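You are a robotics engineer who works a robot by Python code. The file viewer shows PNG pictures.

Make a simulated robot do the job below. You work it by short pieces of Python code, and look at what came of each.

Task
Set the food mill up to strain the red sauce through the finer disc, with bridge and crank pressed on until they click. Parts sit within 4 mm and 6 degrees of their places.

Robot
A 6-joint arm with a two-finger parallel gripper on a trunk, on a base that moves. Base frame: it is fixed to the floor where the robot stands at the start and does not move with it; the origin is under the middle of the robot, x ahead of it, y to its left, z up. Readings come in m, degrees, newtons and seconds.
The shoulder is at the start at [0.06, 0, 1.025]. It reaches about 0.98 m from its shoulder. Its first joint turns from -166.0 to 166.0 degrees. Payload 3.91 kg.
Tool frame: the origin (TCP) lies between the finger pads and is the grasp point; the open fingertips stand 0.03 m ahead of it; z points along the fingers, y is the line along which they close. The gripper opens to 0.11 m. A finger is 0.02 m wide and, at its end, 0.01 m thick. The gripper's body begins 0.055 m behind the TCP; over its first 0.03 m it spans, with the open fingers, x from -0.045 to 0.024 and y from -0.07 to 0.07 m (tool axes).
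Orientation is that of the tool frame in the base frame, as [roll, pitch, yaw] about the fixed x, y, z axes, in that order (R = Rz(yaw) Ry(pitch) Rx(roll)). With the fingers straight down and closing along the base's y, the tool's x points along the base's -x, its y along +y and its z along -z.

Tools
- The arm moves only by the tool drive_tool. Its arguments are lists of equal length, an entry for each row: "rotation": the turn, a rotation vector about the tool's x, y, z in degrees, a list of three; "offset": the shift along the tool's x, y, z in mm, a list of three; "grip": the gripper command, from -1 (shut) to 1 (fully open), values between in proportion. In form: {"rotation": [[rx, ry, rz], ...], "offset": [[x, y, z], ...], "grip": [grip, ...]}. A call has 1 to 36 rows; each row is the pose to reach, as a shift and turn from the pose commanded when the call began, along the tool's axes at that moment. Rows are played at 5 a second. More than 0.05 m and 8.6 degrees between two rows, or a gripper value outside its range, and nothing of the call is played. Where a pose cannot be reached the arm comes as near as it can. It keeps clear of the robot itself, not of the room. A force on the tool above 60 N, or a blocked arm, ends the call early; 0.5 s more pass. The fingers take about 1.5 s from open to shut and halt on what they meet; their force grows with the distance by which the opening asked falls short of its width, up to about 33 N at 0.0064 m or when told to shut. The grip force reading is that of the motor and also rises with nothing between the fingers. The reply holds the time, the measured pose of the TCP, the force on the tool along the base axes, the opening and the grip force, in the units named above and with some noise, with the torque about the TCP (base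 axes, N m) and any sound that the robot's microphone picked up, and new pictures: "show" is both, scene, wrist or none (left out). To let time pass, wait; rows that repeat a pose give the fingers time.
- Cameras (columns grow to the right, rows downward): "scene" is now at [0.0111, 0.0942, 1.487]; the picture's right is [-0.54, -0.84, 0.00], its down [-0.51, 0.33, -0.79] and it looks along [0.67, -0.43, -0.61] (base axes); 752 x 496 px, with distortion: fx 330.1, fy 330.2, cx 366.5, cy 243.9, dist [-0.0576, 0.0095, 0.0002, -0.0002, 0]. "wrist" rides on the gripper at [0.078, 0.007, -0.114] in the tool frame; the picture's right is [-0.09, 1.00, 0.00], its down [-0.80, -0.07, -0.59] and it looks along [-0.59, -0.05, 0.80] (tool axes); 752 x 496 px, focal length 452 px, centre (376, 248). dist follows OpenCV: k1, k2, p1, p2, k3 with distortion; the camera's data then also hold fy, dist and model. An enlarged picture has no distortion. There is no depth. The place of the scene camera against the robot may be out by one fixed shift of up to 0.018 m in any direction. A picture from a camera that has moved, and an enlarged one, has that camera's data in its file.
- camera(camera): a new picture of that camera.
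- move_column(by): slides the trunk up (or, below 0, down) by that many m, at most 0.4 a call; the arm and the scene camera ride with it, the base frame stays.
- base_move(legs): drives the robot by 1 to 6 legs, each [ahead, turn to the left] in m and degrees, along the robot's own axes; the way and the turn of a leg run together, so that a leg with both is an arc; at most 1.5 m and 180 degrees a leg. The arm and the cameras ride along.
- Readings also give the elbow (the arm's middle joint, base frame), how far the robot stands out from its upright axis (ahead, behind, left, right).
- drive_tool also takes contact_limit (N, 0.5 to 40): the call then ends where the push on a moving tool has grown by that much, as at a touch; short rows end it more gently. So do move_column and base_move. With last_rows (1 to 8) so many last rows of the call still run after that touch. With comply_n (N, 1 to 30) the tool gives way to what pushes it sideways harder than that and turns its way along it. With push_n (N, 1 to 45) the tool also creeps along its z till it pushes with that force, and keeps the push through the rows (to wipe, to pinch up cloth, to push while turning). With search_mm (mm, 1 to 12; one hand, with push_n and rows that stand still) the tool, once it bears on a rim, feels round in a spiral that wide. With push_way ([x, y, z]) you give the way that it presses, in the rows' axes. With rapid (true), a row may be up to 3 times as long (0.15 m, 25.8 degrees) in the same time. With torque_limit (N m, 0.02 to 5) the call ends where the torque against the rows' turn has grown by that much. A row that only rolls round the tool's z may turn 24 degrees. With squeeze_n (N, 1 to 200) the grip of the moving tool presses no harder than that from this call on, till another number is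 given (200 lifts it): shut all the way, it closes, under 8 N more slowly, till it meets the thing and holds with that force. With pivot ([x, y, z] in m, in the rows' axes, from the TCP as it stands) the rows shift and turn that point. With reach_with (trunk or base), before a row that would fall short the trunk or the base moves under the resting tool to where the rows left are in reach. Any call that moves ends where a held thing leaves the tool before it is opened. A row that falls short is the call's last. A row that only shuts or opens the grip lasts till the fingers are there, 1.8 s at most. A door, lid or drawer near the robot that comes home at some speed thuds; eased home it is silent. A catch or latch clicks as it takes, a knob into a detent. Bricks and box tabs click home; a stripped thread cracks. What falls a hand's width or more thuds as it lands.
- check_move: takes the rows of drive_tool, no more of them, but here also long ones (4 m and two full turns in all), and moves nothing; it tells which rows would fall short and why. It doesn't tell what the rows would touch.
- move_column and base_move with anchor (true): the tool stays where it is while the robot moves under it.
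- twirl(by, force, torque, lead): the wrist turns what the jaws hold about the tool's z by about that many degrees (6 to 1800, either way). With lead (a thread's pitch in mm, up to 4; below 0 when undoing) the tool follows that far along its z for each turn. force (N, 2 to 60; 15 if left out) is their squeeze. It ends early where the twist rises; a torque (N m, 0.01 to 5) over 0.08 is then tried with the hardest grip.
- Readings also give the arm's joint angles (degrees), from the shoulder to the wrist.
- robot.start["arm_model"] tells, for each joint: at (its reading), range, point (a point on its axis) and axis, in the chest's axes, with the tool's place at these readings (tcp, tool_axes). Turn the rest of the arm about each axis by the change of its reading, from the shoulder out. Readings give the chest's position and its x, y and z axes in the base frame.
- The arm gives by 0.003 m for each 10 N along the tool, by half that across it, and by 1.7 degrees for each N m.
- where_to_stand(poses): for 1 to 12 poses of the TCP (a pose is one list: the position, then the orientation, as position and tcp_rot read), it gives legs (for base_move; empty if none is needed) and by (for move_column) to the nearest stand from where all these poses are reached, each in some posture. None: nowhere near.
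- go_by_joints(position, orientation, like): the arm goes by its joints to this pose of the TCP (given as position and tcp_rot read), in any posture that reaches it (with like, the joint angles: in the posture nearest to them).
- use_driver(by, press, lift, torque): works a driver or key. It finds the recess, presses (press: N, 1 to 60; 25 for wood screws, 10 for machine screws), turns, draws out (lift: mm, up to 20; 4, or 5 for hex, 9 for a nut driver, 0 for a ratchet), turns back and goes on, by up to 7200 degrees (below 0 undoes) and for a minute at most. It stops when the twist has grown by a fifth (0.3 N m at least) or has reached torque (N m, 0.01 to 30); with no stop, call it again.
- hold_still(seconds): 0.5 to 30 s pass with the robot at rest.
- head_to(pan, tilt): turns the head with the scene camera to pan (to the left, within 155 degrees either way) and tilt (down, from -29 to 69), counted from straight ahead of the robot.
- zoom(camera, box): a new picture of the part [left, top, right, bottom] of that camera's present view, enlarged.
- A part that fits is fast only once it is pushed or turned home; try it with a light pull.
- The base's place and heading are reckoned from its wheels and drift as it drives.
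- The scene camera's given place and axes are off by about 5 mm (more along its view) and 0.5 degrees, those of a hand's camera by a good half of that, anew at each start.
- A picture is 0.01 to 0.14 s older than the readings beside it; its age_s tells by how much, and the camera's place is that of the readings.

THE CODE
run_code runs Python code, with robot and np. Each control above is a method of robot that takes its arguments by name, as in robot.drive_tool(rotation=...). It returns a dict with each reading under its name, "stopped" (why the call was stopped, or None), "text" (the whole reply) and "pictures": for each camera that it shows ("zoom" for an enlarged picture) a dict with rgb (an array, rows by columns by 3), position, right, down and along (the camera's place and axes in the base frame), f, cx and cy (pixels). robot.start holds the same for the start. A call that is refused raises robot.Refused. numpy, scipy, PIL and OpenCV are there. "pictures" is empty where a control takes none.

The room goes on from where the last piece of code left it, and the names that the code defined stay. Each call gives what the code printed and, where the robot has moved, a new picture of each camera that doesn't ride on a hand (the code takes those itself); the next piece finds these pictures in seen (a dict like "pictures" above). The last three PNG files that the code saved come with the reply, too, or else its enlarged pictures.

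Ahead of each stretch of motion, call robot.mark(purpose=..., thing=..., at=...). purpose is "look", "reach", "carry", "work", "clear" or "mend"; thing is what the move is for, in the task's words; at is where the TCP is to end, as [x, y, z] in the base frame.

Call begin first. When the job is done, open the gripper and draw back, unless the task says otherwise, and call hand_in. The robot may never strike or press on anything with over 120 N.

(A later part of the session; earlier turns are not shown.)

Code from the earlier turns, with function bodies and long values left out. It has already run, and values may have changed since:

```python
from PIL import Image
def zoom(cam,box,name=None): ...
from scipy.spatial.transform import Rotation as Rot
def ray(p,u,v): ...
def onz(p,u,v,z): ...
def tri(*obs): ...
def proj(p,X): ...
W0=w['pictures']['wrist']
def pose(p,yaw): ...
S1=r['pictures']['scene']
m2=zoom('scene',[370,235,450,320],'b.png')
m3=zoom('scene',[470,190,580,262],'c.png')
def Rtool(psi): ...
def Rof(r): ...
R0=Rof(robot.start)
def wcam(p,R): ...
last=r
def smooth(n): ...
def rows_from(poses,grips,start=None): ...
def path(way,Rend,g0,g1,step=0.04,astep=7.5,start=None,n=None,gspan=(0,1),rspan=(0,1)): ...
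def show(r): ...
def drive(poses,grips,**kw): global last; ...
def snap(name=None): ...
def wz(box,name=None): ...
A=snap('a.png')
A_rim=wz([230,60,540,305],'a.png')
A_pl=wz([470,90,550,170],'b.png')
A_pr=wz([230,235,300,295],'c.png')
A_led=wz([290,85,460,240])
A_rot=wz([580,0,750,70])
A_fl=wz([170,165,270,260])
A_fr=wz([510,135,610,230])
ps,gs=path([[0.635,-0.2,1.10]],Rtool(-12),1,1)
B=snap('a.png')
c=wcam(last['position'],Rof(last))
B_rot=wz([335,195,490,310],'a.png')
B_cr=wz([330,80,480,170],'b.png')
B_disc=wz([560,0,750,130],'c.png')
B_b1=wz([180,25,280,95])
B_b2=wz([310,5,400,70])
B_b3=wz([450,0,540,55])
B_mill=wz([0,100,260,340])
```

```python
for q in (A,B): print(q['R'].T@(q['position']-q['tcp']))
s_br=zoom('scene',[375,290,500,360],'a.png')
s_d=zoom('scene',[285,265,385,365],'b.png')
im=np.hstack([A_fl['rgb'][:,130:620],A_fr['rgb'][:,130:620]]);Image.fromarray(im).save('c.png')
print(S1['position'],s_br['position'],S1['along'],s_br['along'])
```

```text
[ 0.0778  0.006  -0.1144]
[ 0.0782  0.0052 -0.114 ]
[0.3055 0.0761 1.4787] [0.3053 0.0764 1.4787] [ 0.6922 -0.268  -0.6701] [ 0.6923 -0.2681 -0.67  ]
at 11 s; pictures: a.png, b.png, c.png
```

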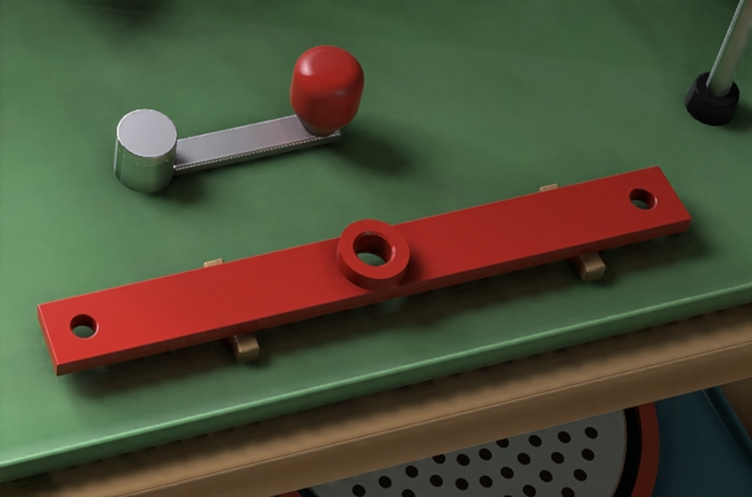

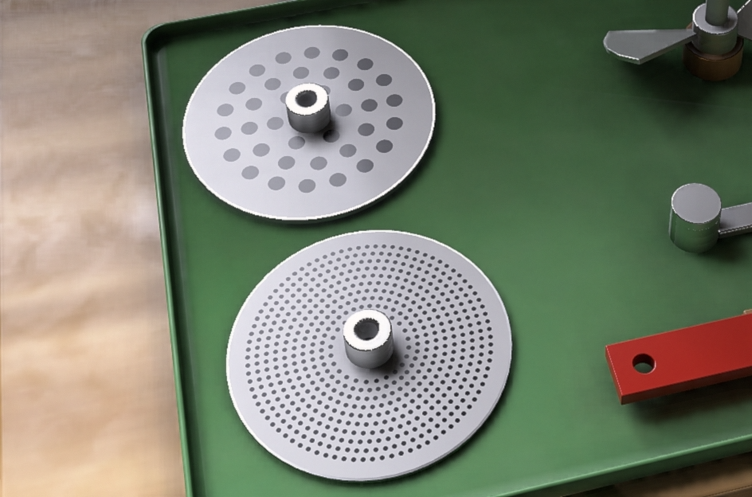

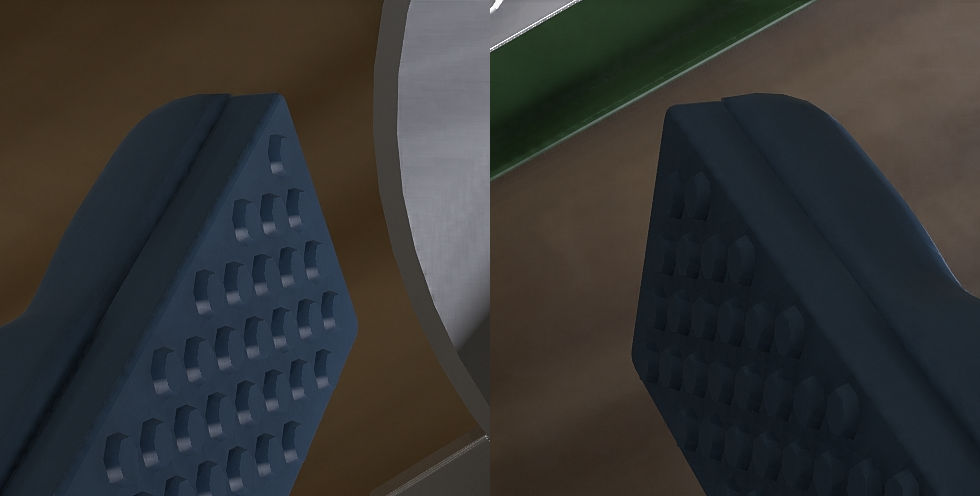

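```python
from scipy.optimize import least_squares
camT=np.array([0.0779,0.0056,-0.1144])
camR=A['R'].T@np.stack([A['right'],A['down'],A['along']],1)
camR=Rot.from_matrix([R0.T@np.stack([W0['right'],W0['down'],W0['along']],1)]+[q['R'].T@np.stack([q['right'],q['down'],q['along']],1) for q in (A,B)]).mean().as_matrix()
def Mof(p): return Rot.from_matrix(np.stack([p['right'],p['down'],p['along']],1)).as_matrix()
def corr(p,x):
    M=Mof(p);M2=M@Rot.from_rotvec(x[3:6]).as_matrix()
    q=dict(p);q['position']=np.array(p['position'])+M@x[:3];q['right'],q['down'],q['along']=M2.T
    return q
def toolcam(p):
    q=dict(p);q['position']=camT;q['right'],q['down'],q['along']=camR.T;return q
fing=[(toolcam(A_fl),409,94,[0.01,-0.0551,0.03]),(toolcam(A_fl),489,328,[-0.01,-0.0551,0.03]),(toolcam(A_fr),308,104,[0.01,0.0551,0.03]),(toolcam(A_fr),272,360,[-0.01,0.0551,0.03])]
for p,u,v,X in fing: print(proj(p,X),u,v,onz(p,u,v,0.03))
OBS={
'shaft':[('w',A_rot,645,94),('w',B_rot,399,445),('s',m2,353,50)],
'bladeU':[('w',A_rot,174,274),('w',B_rot,173,312),('s',m2,427,127)],
'bladeL':[('w',A_rot,39,27),('w',B_rot,134,56),('s',m2,462,252)],
'crank':[('w',B_cr,592,221),('s',m2,315,414),('s',s_br,147,133)],
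'pinL':[('w',A_pl,385,276),('s',m3,100,217)],
'pinR':[('w',A_pr,357,363),('s',m3,668,121)],
'earL1':[('w',A_pl,514,269),('s',m3,35,231)],
'earL2':[('w',A_pl,403,50),('s',m3,79,286)],
'earR1':[('w',A_pr,194,231),('s',m3,712,176)],
'brR':[('w',B_b1,262,302),('s',s_br,643,199)],
'brC':[('w',B_b2,362,288),('s',s_br,373,248)],
'brL':[('w',B_b3,455,92),('s',s_br,84,325)],
'brc1':[('w',B_b1,191,438),('s',s_br,658,167)],
'brc2':[('w',B_b3,613,218),('s',s_br,38,305)],
'hub':[('w',B_disc,399,181),('s',s_d,367,328)],
}
for k,o in OBS.items(): print(k,tri(*[x[1:] for x in o]))
print('wrist only',[tri(*[x[1:] for x in OBS[k][:2]]) for k in ('shaft','bladeU','bladeL')])
def bundle(OBS,fing,fs=0.0004,verbose=True):
    keys=list(OBS);X0=np.concatenate([tri(*[x[1:] for x in OBS[k]])[0] for k in keys])
    def res(x):
        out=[]
        for i,k in enumerate(keys):
            X=x[12+3*i:15+3*i]
            for c,p,u,v in OBS[k]:
                q=corr(p,x[:6] if c=='w' else x[6:12])
                dist=np.linalg.norm(X-q['position'])
                out+=list((proj(q,X)[0]-[u,v])/p['f']*dist/(0.0003 if c=='w' else 0.0006))
        for p,u,v,X in fing:
            out+=list((proj(corr(p,x[:6]),X)[0]-[u,v])/p['f']*0.17/fs)
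        out+=list(x[:3]/0.003)+list(x[3:6]/np.radians(0.3))+list(x[6:9]/0.012)+list(x[9:12]/np.radians(0.5))
        return np.array(out)
    s=least_squares(res,np.r_[np.zeros(12),X0],x_scale=0.001)
    C=np.linalg.inv(s.jac.T@s.jac);sd=np.sqrt(np.diag(C))
    P={k:s.x[12+3*i:15+3*i] for i,k in enumerate(keys)}
    if verbose:
        print('chi',np.sum(s.fun**2),len(s.fun)-len(s.x),'max',np.abs(s.fun).max())
        print('w',s.x[:3]*1000,np.degrees(s.x[3:6]),sd[:3]*1000,np.degrees(sd[3:6]));print('s',s.x[6:9]*1000,np.degrees(s.x[9:12]))
        for i,k in enumerate(keys): print(k,P[k],(sd[12+3*i:15+3*i]*1000).round(1))
    return s.x[:6],s.x[6:12],P
xw,xs,P=bundle(OBS,fing)
print(np.linalg.norm(P['pinL']-P['pinR']),np.linalg.norm(P['brL']-P['brR']))
```

```text
[[383.0643  30.1856]] 409 94 [ 0.0051 -0.0547  0.03  ]
[[462.9743 278.9398]] 489 328 [-0.0144 -0.0543  0.03  ]
[[264.5155  53.1335]] 308 104 [0.0061 0.0584 0.03  ]
[[228.682  320.0774]] 272 360 [-0.0136  0.0585  0.03  ]
shaft (array([ 0.8054, -0.222 ,  0.9498]), [4.6, 5.2, 9.4])
bladeU (array([ 0.8219, -0.2739,  0.8734]), [4.6, 5.3, 9.0])
bladeL (array([ 0.771 , -0.2678,  0.8462]), [4.9, 5.4, 8.7])
crank (array([ 0.7029, -0.1618,  0.873 ]), [8.3, 4.4, 3.9])
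pinL (array([ 0.7414, -0.3802,  1.0254]), [6.8, 6.8])
pinR (array([ 0.7046, -0.5829,  1.0418]), [4.1, 4.1])
earL1 (array([ 0.758 , -0.3696,  1.01  ]), [6.6, 6.6])
earL2 (array([ 0.728 , -0.3662,  1.0103]), [6.3, 6.3])
earR1 (array([ 0.6896, -0.5951,  1.0258]), [3.2, 3.2])
brR (array([ 0.6078, -0.3144,  0.8822]), [1.4, 1.4])
brC (array([ 0.6237, -0.2143,  0.8798]), [4.4, 4.4])
brL (array([ 0.6397, -0.1095,  0.8628]), [5.8, 5.8])
brc1 (array([ 0.6173, -0.3276,  0.8831]), [1.3, 1.3])
brc2 (array([ 0.6538, -0.0977,  0.861 ]), [6.0, 6.0])
hub (array([ 0.6995, -0.0034,  0.8583]), [7.3, 7.3])
wrist only [(array([ 0.8053, -0.2217,  0.9422]), [0.2, 0.2]), (array([ 0.8235, -0.2743,  0.8627]), [0.2, 0.2]), (array([ 0.7729, -0.2683,  0.8324]), [0.3, 0.3])]
chi 17.077594041739722 31 max 1.6750421950303245
w [-1.4004 -3.815   1.4745] [-0.0436 -0.3158  0.1765] [0.6955 0.6837 0.5403] [0.2307 0.2178 0.0987]
s [ 7.1062 17.0956 -4.5897] [-0.0639 -0.114  -0.0085]
shaft [ 0.8019 -0.2243  0.9399] [1.4 0.9 0.9]
bladeU [ 0.8195 -0.277   0.861 ] [1.8 1.1 1. ]
bladeL [ 0.7689 -0.2709  0.8313] [1.8 1.  1.2]
crank [ 0.7032 -0.1675  0.8438] [1.5 0.7 1.8]
pinL [ 0.7371 -0.3842  1.0108] [1.1 0.6 1.2]
pinR [ 0.7085 -0.6076  1.0125] [1.6 2.  2.3]
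earL1 [ 0.7539 -0.3733  0.9957] [1.2 0.7 1.2]
earL2 [ 0.7237 -0.3697  0.9955] [1.1 0.6 1.2]
earR1 [ 0.6923 -0.6198  0.9961] [1.6 2.  2.3]
brR [ 0.61   -0.3355  0.8368] [1.3 1.  2.4]
brC [ 0.6237 -0.2231  0.845 ] [1.2 0.6 2.1]
brL [ 0.6374 -0.1111  0.8372] [1.3 0.7 1.9]
brc1 [ 0.6213 -0.3516  0.8351] [1.3 1.2 2.5]
brc2 [ 0.6519 -0.0988  0.8362] [1.4 0.7 1.9]
hub [ 0.697  -0.0023  0.8381] [1.6 1.1 1.8]
0.22516236281185303 0.22612517552441047
at 11 s; pictures: none, as the robot has not moved
```

```python
def Rfrom(e): return Rot.from_euler('xyz',e,degrees=True).as_matrix()
def eul(R): return Rot.from_matrix(R).as_euler('xyz',degrees=True)
p1,R1=np.array([0.65,-0.425,1.19]),Rtool(-36)
D=R1@A['R'].T
cmd=dict(position=p1+D@(np.array([0.635,-0.2,1.10])-A['tcp']),tcp_rot=eul(D@Rtool(-12)))
print('cmd',cmd)
def camtcp(p):
    R=Mof(p)@camR.T; return np.array(p['position'])-R@camT,R
print('from cam',camtcp(A)[0],eul(camtcp(A)[1]),camtcp(B)[0],eul(camtcp(B)[1]))
def go(way,R,g0,g1,pk={},**kw):
    global last,cmd
    ps,gs=path(way,R,g0,g1,start=cmd,**pk)
    return play(ps,gs,**kw)
def play(ps,gs,**kw):
    global last,cmd
    r=robot.drive_tool(**rows_from(ps,gs,start=cmd),**kw);last=r;show(r)
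    if r['stopped'] or kw.get('push_n') or kw.get('comply_n'):
        cmd=dict(position=np.array(r['position']),tcp_rot=np.array(r['tcp_rot']));print(r['text'])
    else:
        cmd=dict(position=np.array(ps[-1][0]),tcp_rot=eul(ps[-1][1]))
        print('  err mm',(np.array(r['position'])-cmd['position'])*1000,'deg',Rot.from_matrix(Rof(r)@ps[-1][1].T).as_rotvec(degrees=True))
    return r
def G(mm): return -1+2*mm/110.2
robot.mark(purpose='reach',thing='finer disc',at=[0.697,-0.002,0.915])
r=go([[0.69,-0.03,1.02],[0.697,-0.002,0.915]],Rtool(0),1,G(50))
C=snap('a.png');print(camtcp(C)[0],eul(camtcp(C)[1]))
```

```text
cmd {'position': array([ 0.6358, -0.201 ,  1.0978]), 'tcp_rot': array([-179.7261,   -0.1225,  168.0997])}
from cam [ 0.6487 -0.4242  1.1912] [179.7782  -0.0389 143.9582] [ 0.6325 -0.201   1.097 ] [-179.4209    0.0278  168.002 ]
t 13.9 pos [0.6943, -0.001, 0.9162] rot [180.0, 0.3, -179.9] F [-0.1, -0.8, 0.9] T [-0.01, 0.0, -0.01] gap 0.054 gf 0.1 stop None
  j [-51.7, 25.9, 0.0, 111.8, 0.1, 42.0, 10.5] chest [0.1712, -0.0509, 1.0255] {}
  err mm [-2.7  1.   1.2] deg [ 0.0003 -0.3     0.1   ]
[ 0.6948 -0.0005  0.9135] [179.9338   0.221  179.8985]
at 14 s; pictures: scene, a.png
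```

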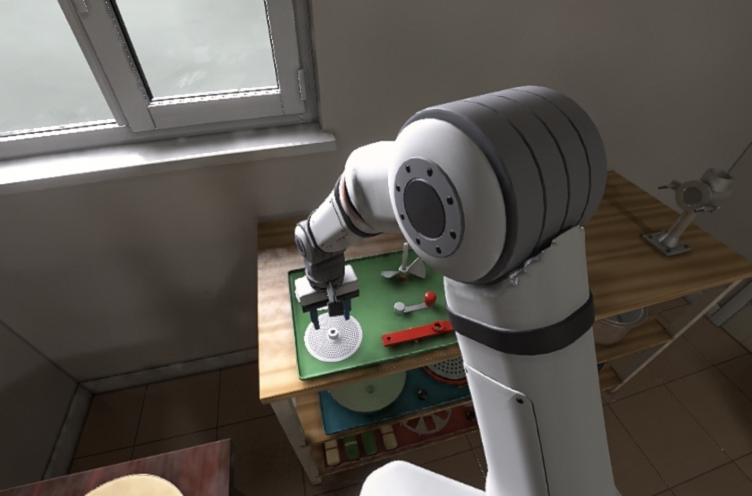

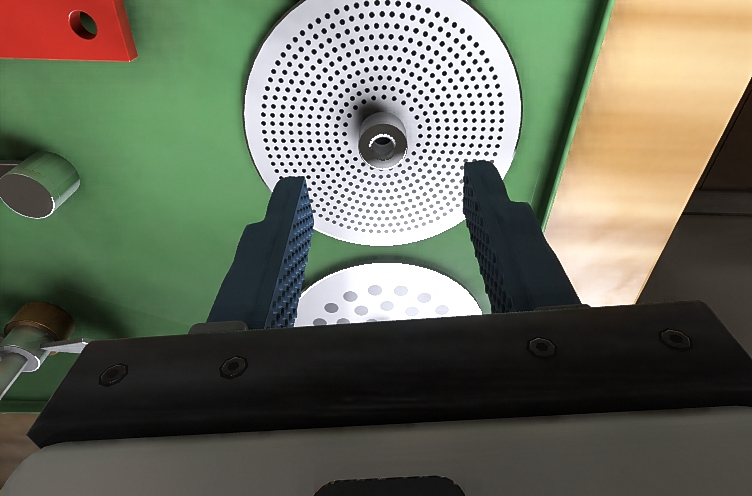

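```python
C=snap();print(camtcp(C)[0],eul(camtcp(C)[1]))
C_hub=wz([335,100,435,180],'a.png');C_disc=wz([220,0,550,260],'b.png');C_l=wz([0,0,200,230],'c.png')
print(camtcp(C_hub)[0],camtcp(C_l)[0])
```

```text
[ 0.6948 -0.0005  0.9135] [179.9338   0.221  179.8985]
[ 0.6948 -0.0005  0.9135] [ 0.6948 -0.0005  0.9135]
at 14 s; pictures: a.png, b.png, c.png
```

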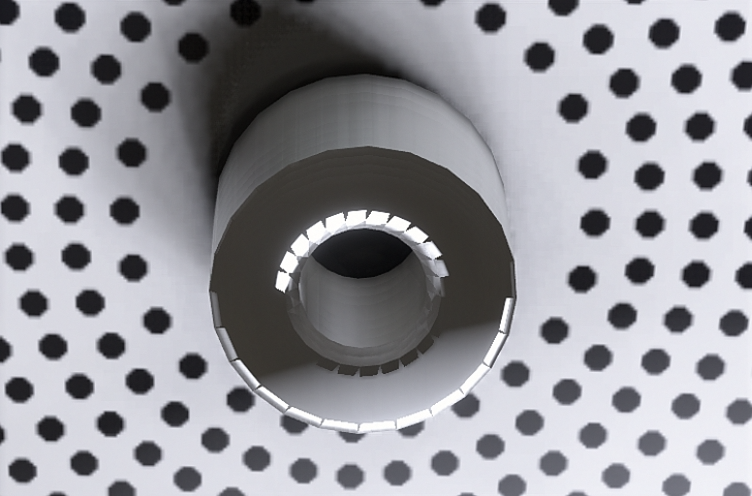

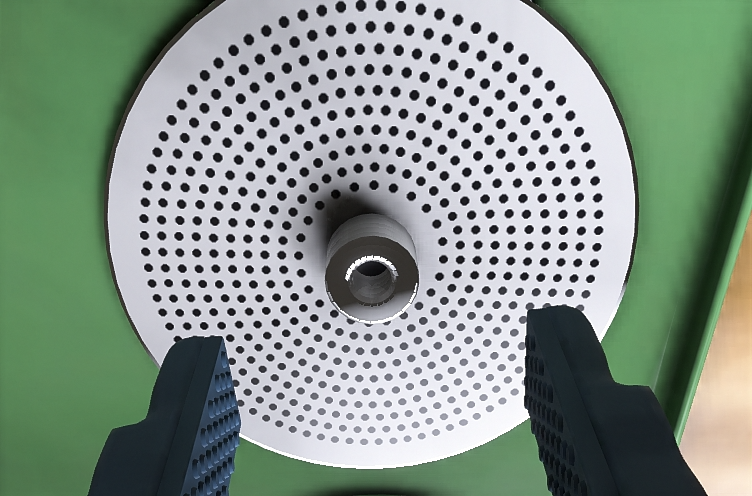

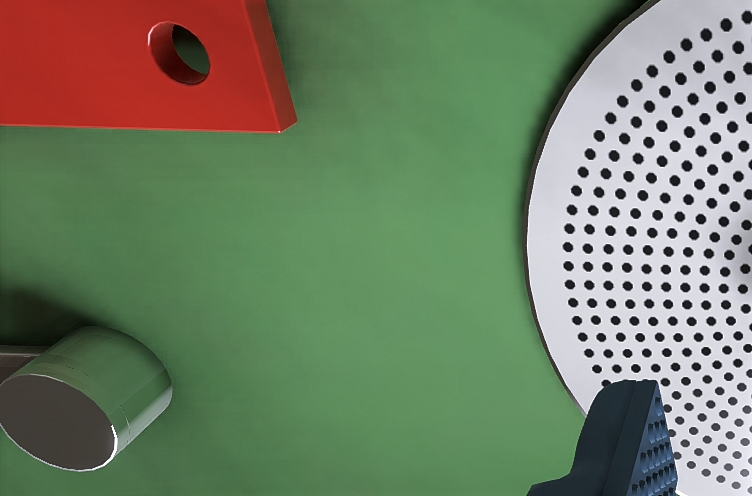

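```python
OBS['hub'].append(('w',C_hub,362.5,292))
OBS['crank'].append(('w',C_l,57,422));OBS['brL'].append(('w',C_l,179,53));OBS['brc2'].append(('w',C_l,281,132))
xw,xs,P=bundle(OBS,fing)
def CW(p): return corr(p,xw)
def CS(p): return corr(p,xs)
def fitc(p,pts,z):
    X=np.array([onz(p,u,v,z) for u,v in pts])[:,:2]
    a=np.linalg.lstsq(np.c_[2*X,np.ones(len(X))],(X**2).sum(1),rcond=None)[0]
    r=np.sqrt(a[2]+a[:2]@a[:2]);return a[:2],r,np.abs(np.linalg.norm(X-a[:2],axis=1)-r).max()*1000
print('hub',fitc(CW(C_hub),[(209,290),(516,292),(367,146),(362,433),(256,188),(474,194),(258,397),(465,395)],P['hub'][2]))
for z in (0.820,0.823,0.826):
    print('disc',z,fitc(CW(C_disc),[(109,210),(635,210),(372,468),(225,0),(532,0),(160,365),(596,338),(260,444),(500,436)],z),
      fitc(CW(B_disc),[(47,250),(260,466),(130,0),(708,20),(600,288),(120,417),(450,410)],z))
    print('  hub base',onz(CW(C_hub),368,74,z))
rimA=[(91,250),(613,250),(352,27),(352,483),(160,97),(540,96),(185,431),(540,412)]
for z in (0.993,0.996,0.999): print('rim',z,fitc(CW(A_rim),rimA,z))
for z in (0.925,0.93,0.935,0.94): print('ledge in',z,fitc(CW(A_led),[(178,235),(567,230),(372,53),(372,411),(234,104),(510,104),(240,361),(510,355)],z),'throat top',fitc(CW(A_led),[(136,240),(605,235),(372,31),(372,461),(200,391),(545,385)],z+0.01))
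print('mid pins',(P['pinL']+P['pinR'])/2)
```

```text
chi 19.7160545753594 39 max 1.6174255368252881
w [-1.5833 -4.1804  1.4739] [-0.1748 -0.2557  0.2137] [0.4869 0.2858 0.5347] [0.0719 0.1463 0.0409]
s [ 7.3828 17.5708 -6.4928] [-0.0035 -0.2002  0.0155]
shaft [ 0.8027 -0.2242  0.9396] [0.6 0.6 0.8]
bladeU [ 0.8206 -0.277   0.8606] [0.7 0.7 0.9]
bladeL [ 0.7701 -0.2709  0.8306] [0.7 0.6 0.9]
crank [ 0.7045 -0.1674  0.842 ] [0.4 0.5 0.7]
pinL [ 0.7377 -0.3844  1.0108] [0.8 0.4 1.2]
pinR [ 0.709  -0.6079  1.0125] [1.4 1.8 2.2]
earL1 [ 0.7545 -0.3734  0.9956] [0.8 0.5 1.2]
earL2 [ 0.7242 -0.3698  0.9954] [0.7 0.4 1.2]
earR1 [ 0.6929 -0.6203  0.9959] [1.3 1.8 2.2]
brR [ 0.6108 -0.336   0.8353] [0.8 1.  2. ]
brC [ 0.6246 -0.2231  0.8435] [0.7 0.5 1.7]
brL [ 0.6385 -0.1106  0.8352] [0.4 0.4 0.7]
brc1 [ 0.6221 -0.3521  0.8337] [0.9 1.1 2.2]
brc2 [ 0.653  -0.0984  0.8348] [0.4 0.4 0.8]
hub [ 0.6984 -0.0013  0.8365] [0.6 0.3 1.3]
hub (array([ 0.6987, -0.0013]), np.float64(0.010967945462740245), np.float64(0.10933957126060476))
disc 0.82 (array([ 0.6997, -0.0012]), np.float64(0.06474146249764001), np.float64(1.1292045155564534)) (array([ 0.6992, -0.0006]), np.float64(0.06425989291253388), np.float64(0.48333456310016565))
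  hub base [0.6887 0.0002 0.82  ]
disc 0.823 (array([ 0.6984, -0.0012]), np.float64(0.06378899954952279), np.float64(1.112591893285067)) (array([ 0.6981, -0.0019]), np.float64(0.06376257966458301), np.float64(0.4795939922613984))
  hub base [0.6876 0.0002 0.823 ]
disc 0.826 (array([ 0.6972, -0.0011]), np.float64(0.06283653660140372), np.float64(1.0959792710105998)) (array([ 0.697 , -0.0033]), np.float64(0.06326526641663507), np.float64(0.4758534214282101))
  hub base [0.6865 0.0003 0.826 ]
rim 0.993 (array([ 0.7248, -0.4984]), np.float64(0.10117126438722335), np.float64(0.4997022403324114))
rim 0.996 (array([ 0.7234, -0.4972]), np.float64(0.10018910241200525), np.float64(0.4948511737550704))
rim 0.999 (array([ 0.7221, -0.496 ]), np.float64(0.09920694043678759), np.float64(0.4900001071775212))
ledge in 0.925 (array([ 0.7218, -0.495 ]), np.float64(0.05504422651666193), np.float64(0.5061820244088231)) throat top (array([ 0.7226, -0.4964]), np.float64(0.06512536600089548), np.float64(0.6865703481388485))
ledge in 0.93 (array([ 0.72  , -0.4934]), np.float64(0.054314247737941336), np.float64(0.4994692016558819)) throat top (array([ 0.7207, -0.4947]), np.float64(0.06423816279629378), np.float64(0.6772171966634016))
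ledge in 0.935 (array([ 0.7182, -0.4918]), np.float64(0.0535842689592306), np.float64(0.4927563789124123)) throat top (array([ 0.7188, -0.4931]), np.float64(0.06335095959169511), np.float64(0.6678640451859702))
ledge in 0.94 (array([ 0.7164, -0.4902]), np.float64(0.052854290180512284), np.float64(0.4860435561636414)) throat top (array([ 0.717 , -0.4914]), np.float64(0.06246375638709158), np.float64(0.6585108937130282))
mid pins [ 0.7233 -0.4961  1.0116]
at 14 s; pictures: none, as the robot has not moved
```

```python
def actual():
    p=robot.camera(camera='wrist')['pictures']['wrist'];return camtcp(p)
def sync():
    global cmd
    p,R=actual();cmd=dict(position=p,tcp_rot=eul(R));print('actual',p,eul(R));return p,R
sync()
robot.mark(purpose='reach',thing='finer disc',at=[0.6986,-0.0013,0.856])
r=go([[0.6986,-0.0013,0.856]],Rtool(0),G(50),G(36),pk=dict(n=6))
D0=snap('a.png');print(camtcp(D0)[0],eul(camtcp(D0)[1]))
D0z=wz([280,120,490,270],'b.png')
sz=zoom('scene',[290,290,380,370],'c.png')
```

```text
actual [ 0.6948 -0.0005  0.9135] [179.9338   0.221  179.8985]
t 16.0 pos [0.6996, -0.0036, 0.8576] rot [179.9, 0.1, -179.9] F [-0.2, -0.2, -0.1] T [0.01, 0.02, -0.02] gap 0.036 gf 0.0 stop None
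  j [-51.4, 32.2, 0.0, 112.4, 0.1, 35.4, 10.1] chest [0.1712, -0.051, 1.0255] {}
  err mm [ 1.  -2.3  1.6] deg [ 0.1001 -0.0999  0.1001]
[ 0.6991 -0.0032  0.8575] [ 179.942     0.0146 -179.9214]
at 16 s; pictures: scene, a.png, b.png, c.png
```

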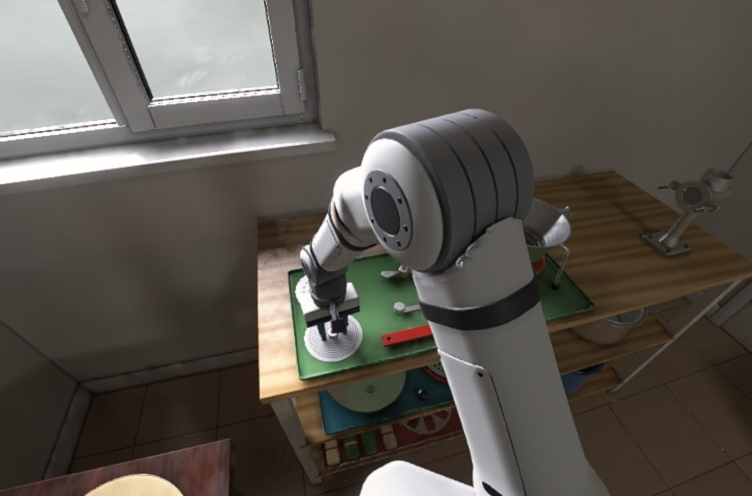

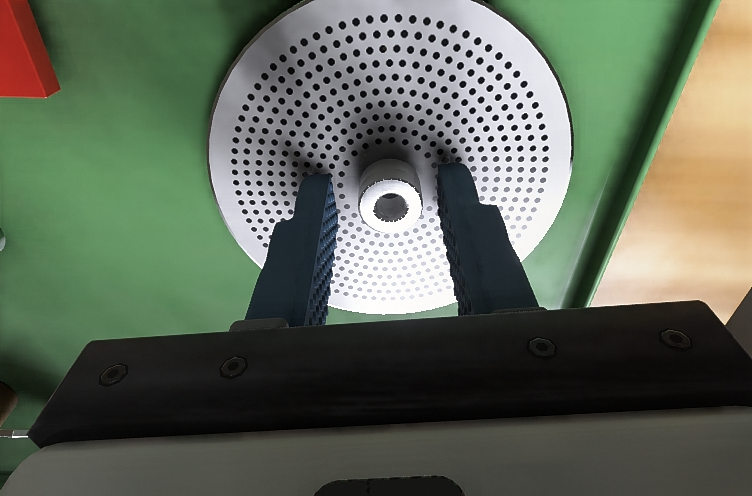

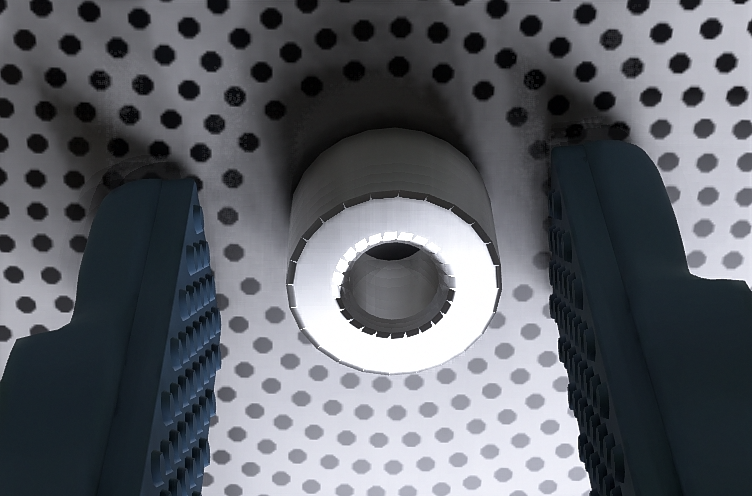

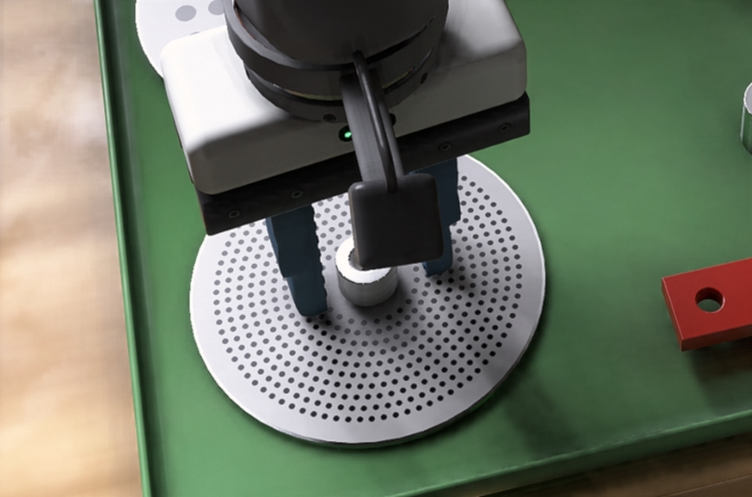

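```python
print('hub now',fitc(CW(D0z),[(287,282),(502,280),(398,190),(395,374),(321,218),(475,222),(322,352),(463,355)],0.8365))
R=Rtool(0)
ps=[(np.array([0.6984,-0.0001,0.8545]),R)]*3
r=play(ps,[G(30),G(22),-1])
D1=snap('a.png');print(camtcp(D1)[0],eul(camtcp(D1)[1]))
```

```text
hub now (array([ 0.6993, -0.0016]), np.float64(0.011032874915099713), np.float64(0.1842067147431129))
t 16.9 pos [0.6989, -0.0018, 0.8574] rot [-180.0, 0.1, -179.9] F [-1.0, 0.7, -0.3] T [-0.01, -0.03, -0.05] gap 0.021 gf 33.7 stop None
  j [-51.5, 32.4, 0.0, 112.4, 0.1, 35.3, 10.3] chest [0.1711, -0.051, 1.0256] {}
  err mm [ 0.5 -1.7  2.9] deg [ 0.0001 -0.1     0.1   ]
[ 0.6992 -0.0022  0.8566] [179.8908  -0.1398 179.9986]
at 17 s; pictures: scene, a.png
```

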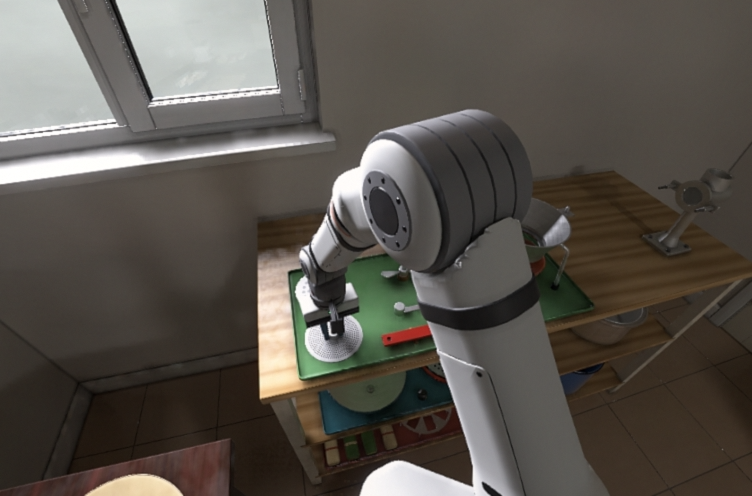

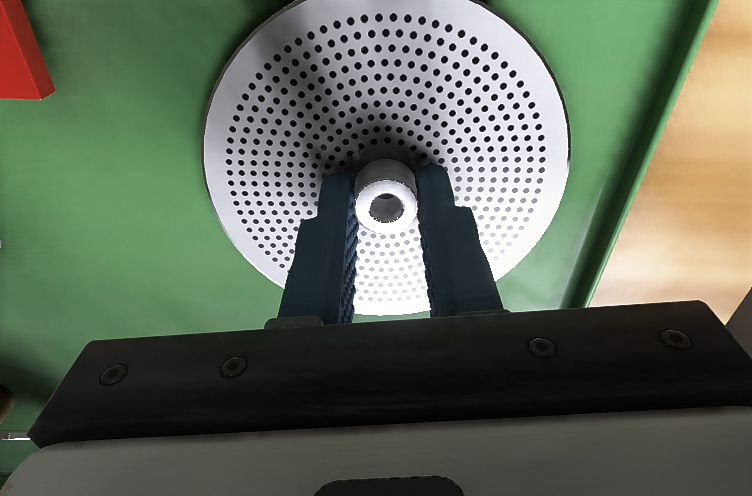

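```python
cmd=dict(position=np.array([0.6987,-0.0016,0.8558]),tcp_rot=np.array([179.95,-0.05,180.0]))
MC=np.array([0.7234,-0.4970])
robot.mark(purpose='carry',thing='finer disc',at=[MC[0],MC[1],0.957])
r=go([[0.6987,-0.002,0.96],[0.70,-0.12,1.10],[0.72,-0.45,1.10],[MC[0],MC[1],1.05]],Rtool(-36),-1,-1,pk=dict(rspan=(0.12,0.95)))
E=snap('a.png');print(camtcp(E)[0],eul(camtcp(E)[1]))
SE=zoom('scene',[455,150,600,300],'b.png')
```

```text
t 22.4 pos [0.7265, -0.499, 1.0515] rot [-179.8, -0.3, 144.3] F [0.4, 0.0, -0.8] T [-0.04, 0.0, -0.01] gap 0.0211 gf 32.8 stop None
  j [-2.6, 39.7, 0.0, 64.1, -0.3, 76.4, -2.7] chest [0.1713, -0.0512, 1.0255] {}
  err mm [ 3.1 -2.   1.5] deg [0.0136 0.3603 0.3005]
[ 0.7276 -0.4973  1.0509] [-179.7838   -0.1694  144.3259]
at 22 s; pictures: scene, a.png, b.png
```

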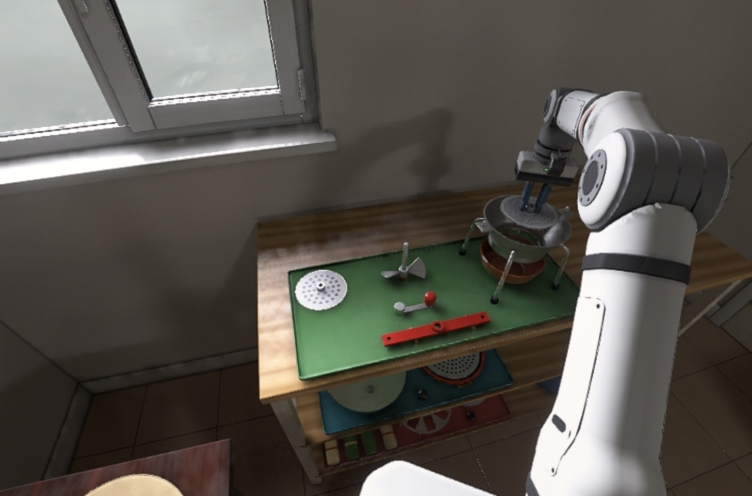

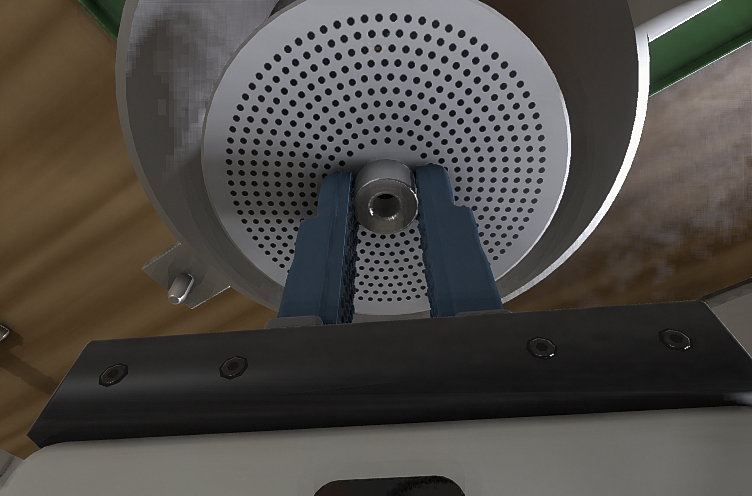

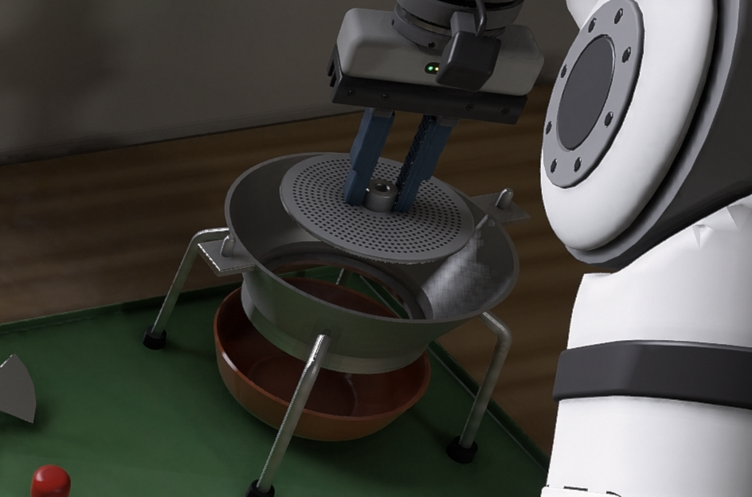

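```python
E_pr=wz([130,230,245,320],'a.png');E_r=wz([500,0,752,320],'b.png');E_l=wz([90,0,300,320],'c.png')
print(camtcp(E_pr)[0])
```

```text
[ 0.7276 -0.4973  1.0509]
at 22 s; pictures: a.png, b.png, c.png
```

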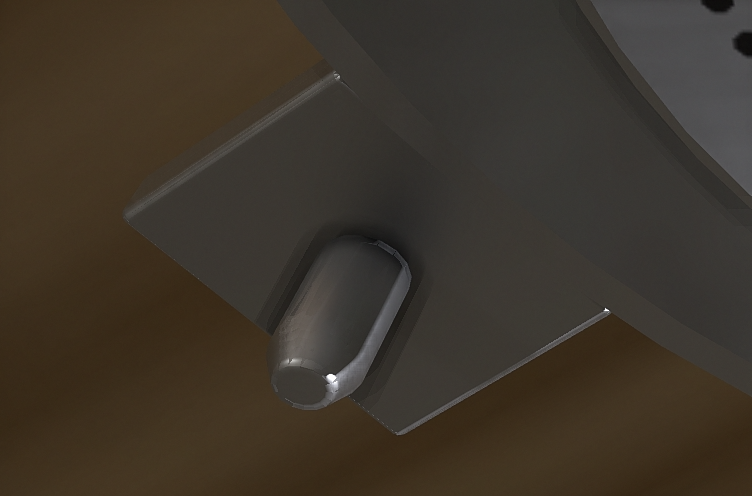

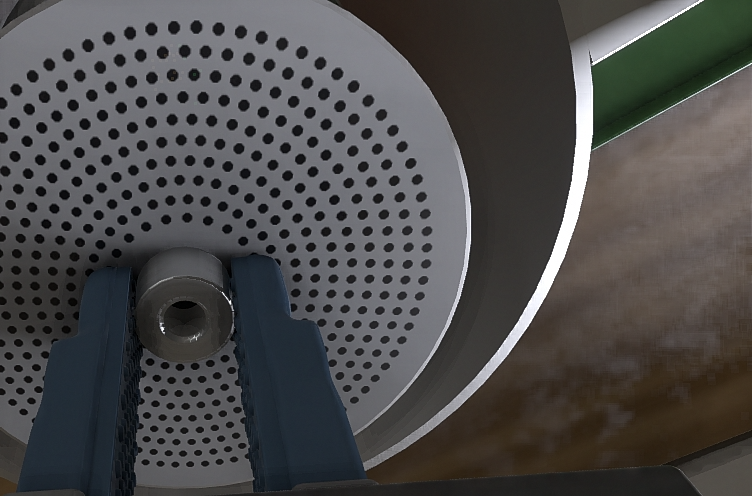

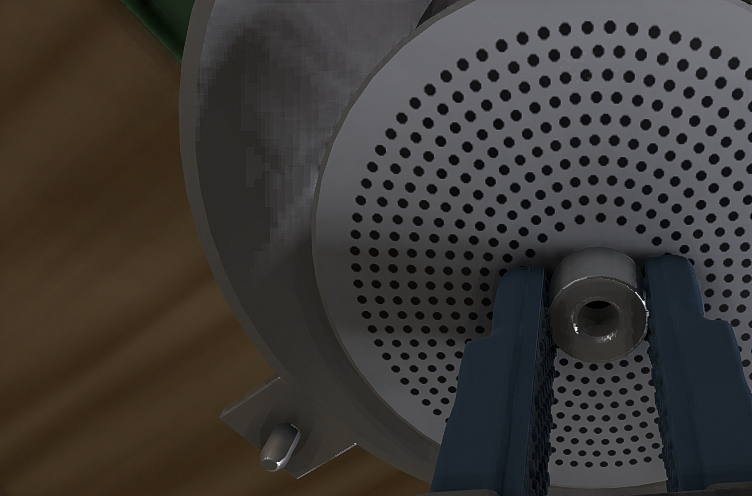

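```python
OBS['pinR'].append(('w',E_pr,300,385));OBS['earR1'].append(('w',E_pr,125,218))
OBS['earR2']=[('w',E_pr,399,434),('w',A_pr,398,415)]
OBS['earR3']=[('w',E_pr,607,311),('w',A_pr,586,306)]
OBS['earR4']=[('w',E_pr,336,76),('w',A_pr,385,114)]
OBS['earL3']=[('w',E_r,591,64),('w',A_pl,299,393)]
OBS['hub'].append(('w',D0z,394.5,285))
xw,xs,P=bundle(OBS,fing)
def fitc2(obs,z):
    X=np.array([onz(p,u,v,z) for p,pts in obs for u,v in pts])[:,:2]
    a=np.linalg.lstsq(np.c_[2*X,np.ones(len(X))],(X**2).sum(1),rcond=None)[0]
    r=np.sqrt(a[2]+a[:2]@a[:2]);return a[:2],r,np.abs(np.linalg.norm(X-a[:2],axis=1)-r).max()*1000
for z in (0.994,0.996,0.998):
    print(z,fitc2([(CW(E_r),[(592,160),(560,268),(500,366),(440,424),(380,463)]),(CW(E_l),[(179,120),(193,0),(208,263),(280,377),(420,481)])],z),fitc(CW(A_rim),rimA,z))
pe,Re=camtcp(E)
h=onz(CW(E_r),185,319,pe[2]-0.0201);print('hub in tool',Re.T@(h-pe))
```

```text
chi 34.51310274351549 49 max 1.7100410566481268
w [-2.1881 -4.6755  1.2297] [-0.3468 -0.0564  0.1567] [0.2955 0.2286 0.5284] [0.038  0.073  0.0334]
s [ 7.9012 19.6411 -6.0157] [ 0.17   -0.2699 -0.0001]
shaft [ 0.8031 -0.2237  0.9401] [0.6 0.4 0.8]
bladeU [ 0.8215 -0.2764  0.8609] [0.6 0.4 0.9]
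bladeL [ 0.7711 -0.2705  0.8307] [0.5 0.4 0.9]
crank [ 0.7049 -0.167   0.8423] [0.4 0.4 0.7]
pinL [ 0.7383 -0.3841  1.0106] [0.7 0.4 1.2]
pinR [ 0.7109 -0.6093  1.0113] [0.5 1.3 1.3]
earL1 [ 0.7552 -0.3731  0.9955] [0.7 0.4 1.1]
earL2 [ 0.7249 -0.3696  0.9952] [0.7 0.4 1.2]
earR1 [ 0.6947 -0.6216  0.9948] [0.4 1.2 1.2]
brR [ 0.6119 -0.3359  0.8349] [0.6 1.  2. ]
brC [ 0.6253 -0.2229  0.8434] [0.6 0.5 1.7]
brL [ 0.6388 -0.1103  0.8357] [0.3 0.3 0.7]
brc1 [ 0.6233 -0.352   0.8332] [0.6 1.1 2.1]
brc2 [ 0.6532 -0.0981  0.8354] [0.4 0.3 0.7]
hub [ 0.698  -0.0014  0.8381] [0.5 0.3 0.9]
earR2 [ 0.7251 -0.6239  0.9962] [0.8 1.8 1.9]
earR3 [ 0.7279 -0.5968  0.9967] [1.1 2.1 2.5]
earR4 [ 0.6975 -0.594   0.9957] [0.6 1.6 1.9]
earL3 [ 0.7525 -0.4     0.9944] [0.6 0.3 1.1]
0.994 (array([ 0.7259, -0.4979]), np.float64(0.10168670360714054), np.float64(0.5494831614810819)) (array([ 0.7253, -0.498 ]), np.float64(0.1010870925737652), np.float64(0.5750899130051584))
0.996 (array([ 0.7251, -0.4973]), np.float64(0.1004743332415341), np.float64(0.5429318909850739)) (array([ 0.7244, -0.4972]), np.float64(0.1004305264318377), np.float64(0.5713546728687291))
0.998 (array([ 0.7244, -0.4967]), np.float64(0.09926196287592778), np.float64(0.5363806204860266)) (array([ 0.7235, -0.4964]), np.float64(0.09977396028991488), np.float64(0.567619432738975))
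hub in tool [ 0.001  -0.      0.0201]
at 22 s; pictures: none, as the robot has not moved
```

```python
MC=np.array([0.7247,-0.4970])
sync()
tg=np.array([0.7257,-0.4977,0.975])
r=go([tg],Rtool(-36),-1,-1,pk=dict(n=6))
pa,Ra=actual();print(pa,eul(Ra))
F0=snap('a.png')
```

```text
actual [ 0.7276 -0.4973  1.0509] [-179.7838   -0.1694  144.3259]
t 23.9 pos [0.7241, -0.494, 0.975] rot [-179.8, 0.2, 143.8] F [0.4, -0.4, -0.5] T [-0.03, 0.02, -0.01] gap 0.0211 gf 33.3 stop None
  j [-2.6, 41.9, 0.0, 72.2, -0.1, 65.6, -2.3] chest [0.1713, -0.0512, 1.0256] {}
  err mm [-1.6  3.7  0. ] deg [-0.2794 -0.0438 -0.2003]
[ 0.7246 -0.4956  0.9749] [-179.9633    0.2632  143.704 ]
at 24 s; pictures: scene, a.png
```

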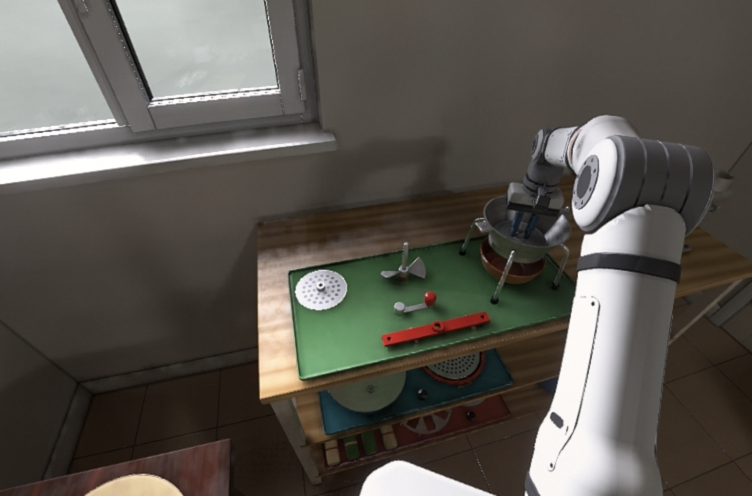

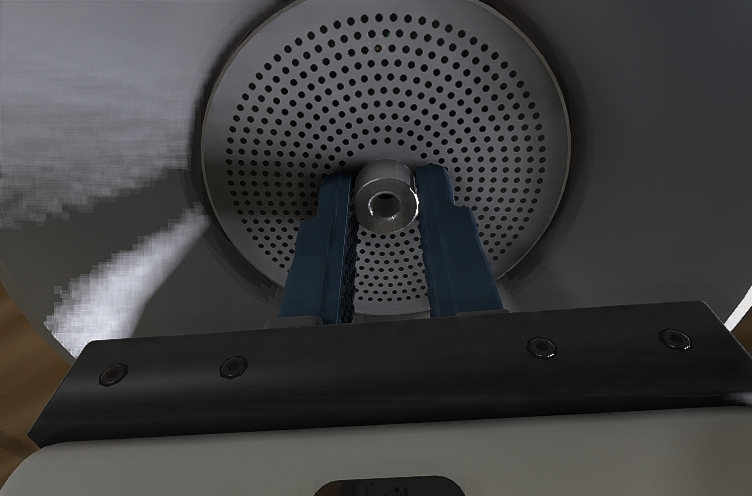

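```python
sync()
R=Rtool(-36.2)
zs=[0.971,0.967,0.963,0.959,0.955,0.951,0.947]
ps=[(np.array([0.7257,-0.4977,z]),R) for z in zs]
r=play(ps,[-1]*len(ps),contact_limit=4)
F1=snap('a.png');print(camtcp(F1)[0],eul(camtcp(F1)[1]))
zoom('scene',[470,170,590,270],'b.png');
```

```text
actual [ 0.7246 -0.4956  0.9749] [-179.9633    0.2632  143.704 ]
t 25.6 pos [0.7254, -0.5004, 0.9579] rot [-179.8, 0.2, 143.7] F [-0.7, -0.1, 0.6] T [0.04, -0.02, -0.03] gap 0.0211 gf 33.5 stop stopped in row 6: the force on the tool changed by as much as was asked; the commanded pose now lies on the row's line, as far along as the tool got
  j [-2.3, 43.3, 0.0, 72.6, -0.1, 63.8, -2.6] chest [0.1712, -0.0511, 1.0255] {}
clock: 25.6
position: [0.7254, -0.5004, 0.9579]
tcp_rot: [-179.8, 0.2, 143.7]
force: [-0.7, -0.1, 0.6]
wrist_torque: [0.04, -0.02, -0.03]
finger_gap: 0.0211
grasp_force: 33.5
joint angles: [-2.3, 43.3, 0.0, 72.6, -0.1, 63.8, -2.6]
elbow: [0.4511, -0.2819, 1.2899]
joints allow a turn about the tool's z of: [170.0, -170.0]
trunk travel left (down, up): [-0.45, 0.16]
robot x, y, heading: [0.1731, -0.0532, -41.2]
stands out: [0.758, 0.26, 0.269, 0.263]
chest position: [0.1712, -0.0511, 1.0255]
chest axes: [[0.7533, -0.6577, -0.0001], [0.6577, 0.7533, 0.0], [0.0001, -0.0001, 1.0]]
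head pan, tilt: [20.0, 42.1]
stopped in row 6: the force on the tool changed by as much as was asked; the commanded pose now lies on the row's line, as far along as the tool got
[ 0.7252 -0.4989  0.9565] [-179.9668    0.3151  143.6771]
at 26 s; pictures: scene, a.png, b.png
```

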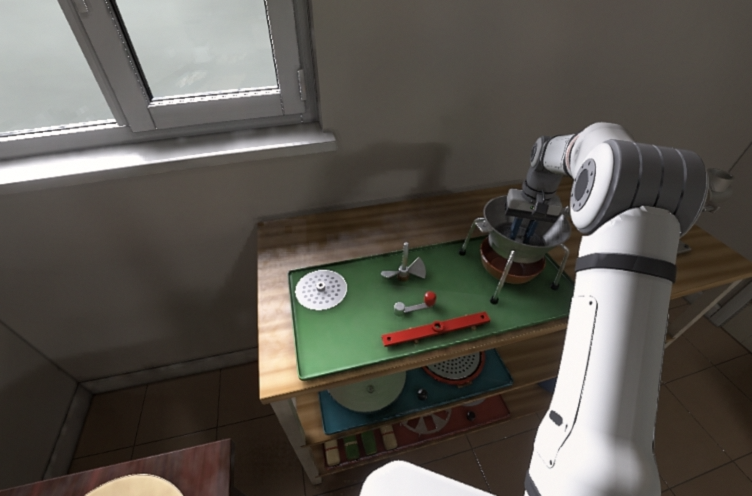

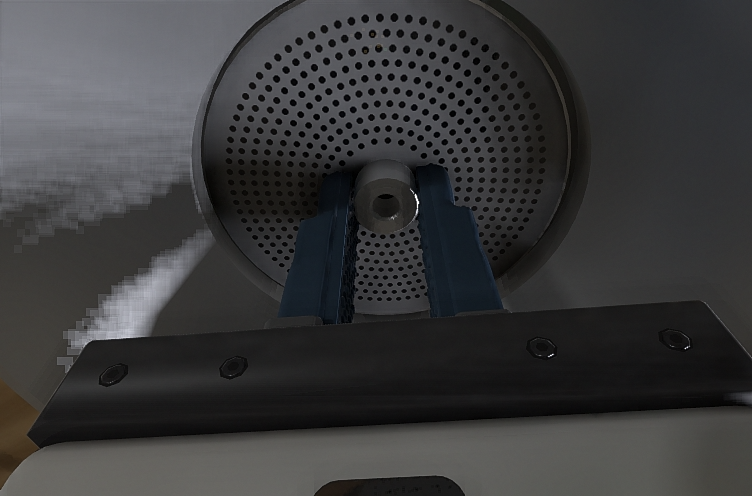

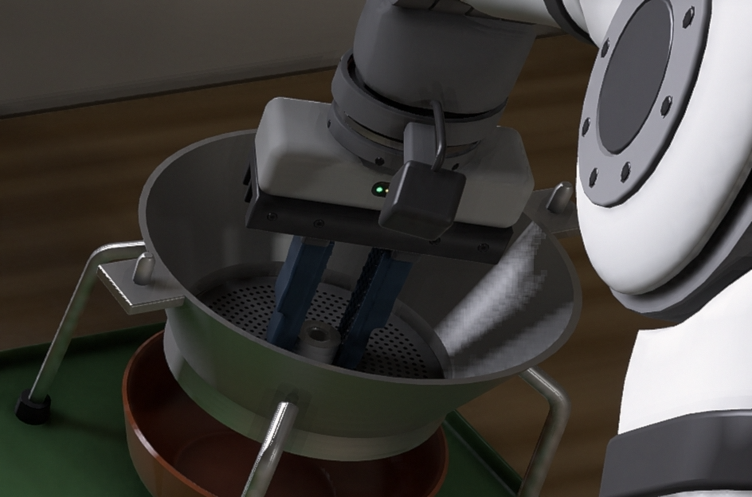

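```python
pa,Ra=sync()
robot.mark(purpose='clear',thing='finer disc',at=[0.715,-0.485,1.075])
ps=[(pa,Ra)]
p2,g2=path([[pa[0],pa[1],1.02],[0.715,-0.485,1.075]],Rtool(-36),G(40),G(60),start=cmd,n=8)
r=play(ps+p2,[G(40)]+g2)
H=snap('a.png');print(camtcp(H)[0],eul(camtcp(H)[1]))
SH=zoom('scene',[470,180,590,270],'b.png')
```

```text
actual [ 0.7252 -0.4989  0.9565] [-179.9668    0.3151  143.6771]
t 28.2 pos [0.7148, -0.4852, 1.0757] rot [179.7, -0.3, 144.0] F [0.0, -0.4, -0.5] T [0.02, -0.01, 0.03] gap 0.06 gf 0.0 stop None
  j [-2.6, 36.3, 0.0, 66.3, 0.2, 77.6, -2.5] chest [0.1712, -0.0512, 1.0255] {}
  err mm [-0.2 -0.2  0.7] deg [ 0.419   0.0664 -0.0008]
[ 0.7156 -0.4855  1.0757] [179.7375  -0.192  144.0496]
at 28 s; pictures: scene, a.png, b.png
```

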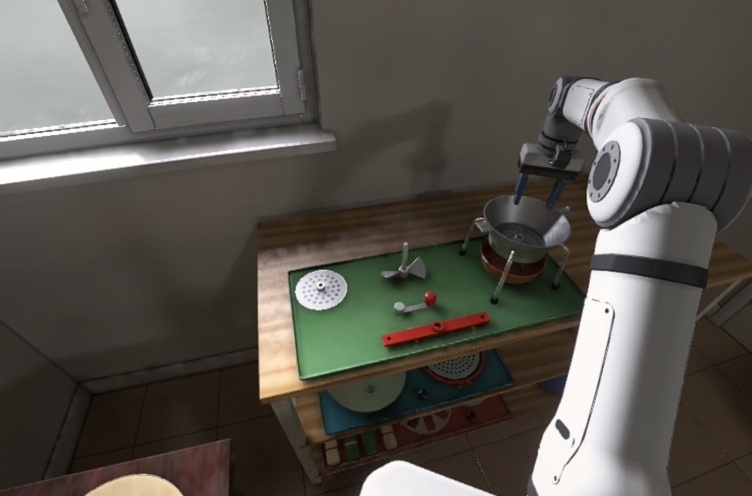

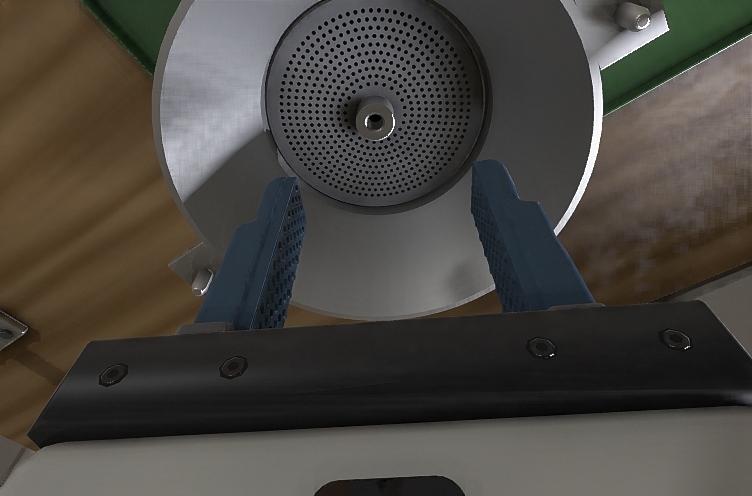

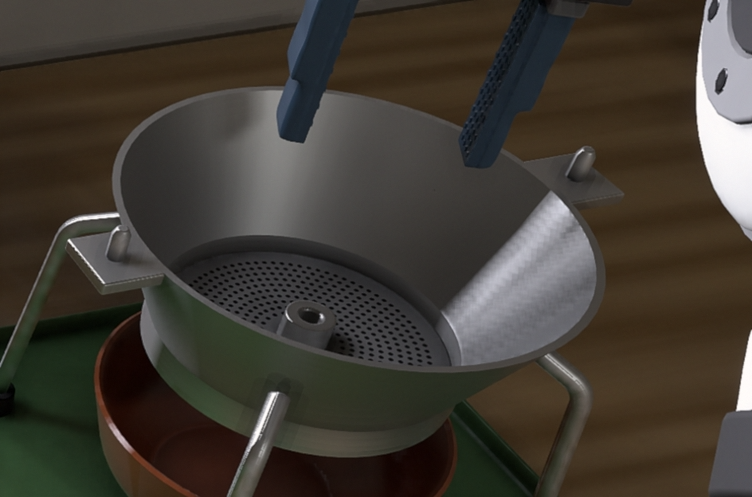

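```python
H_hub=wz([325,80,425,160],'a.png');H_pl=wz([580,0,690,75],'b.png');H_pr=wz([155,235,255,305],'c.png')
```

```text
at 28 s; pictures: a.png, b.png, c.png
```

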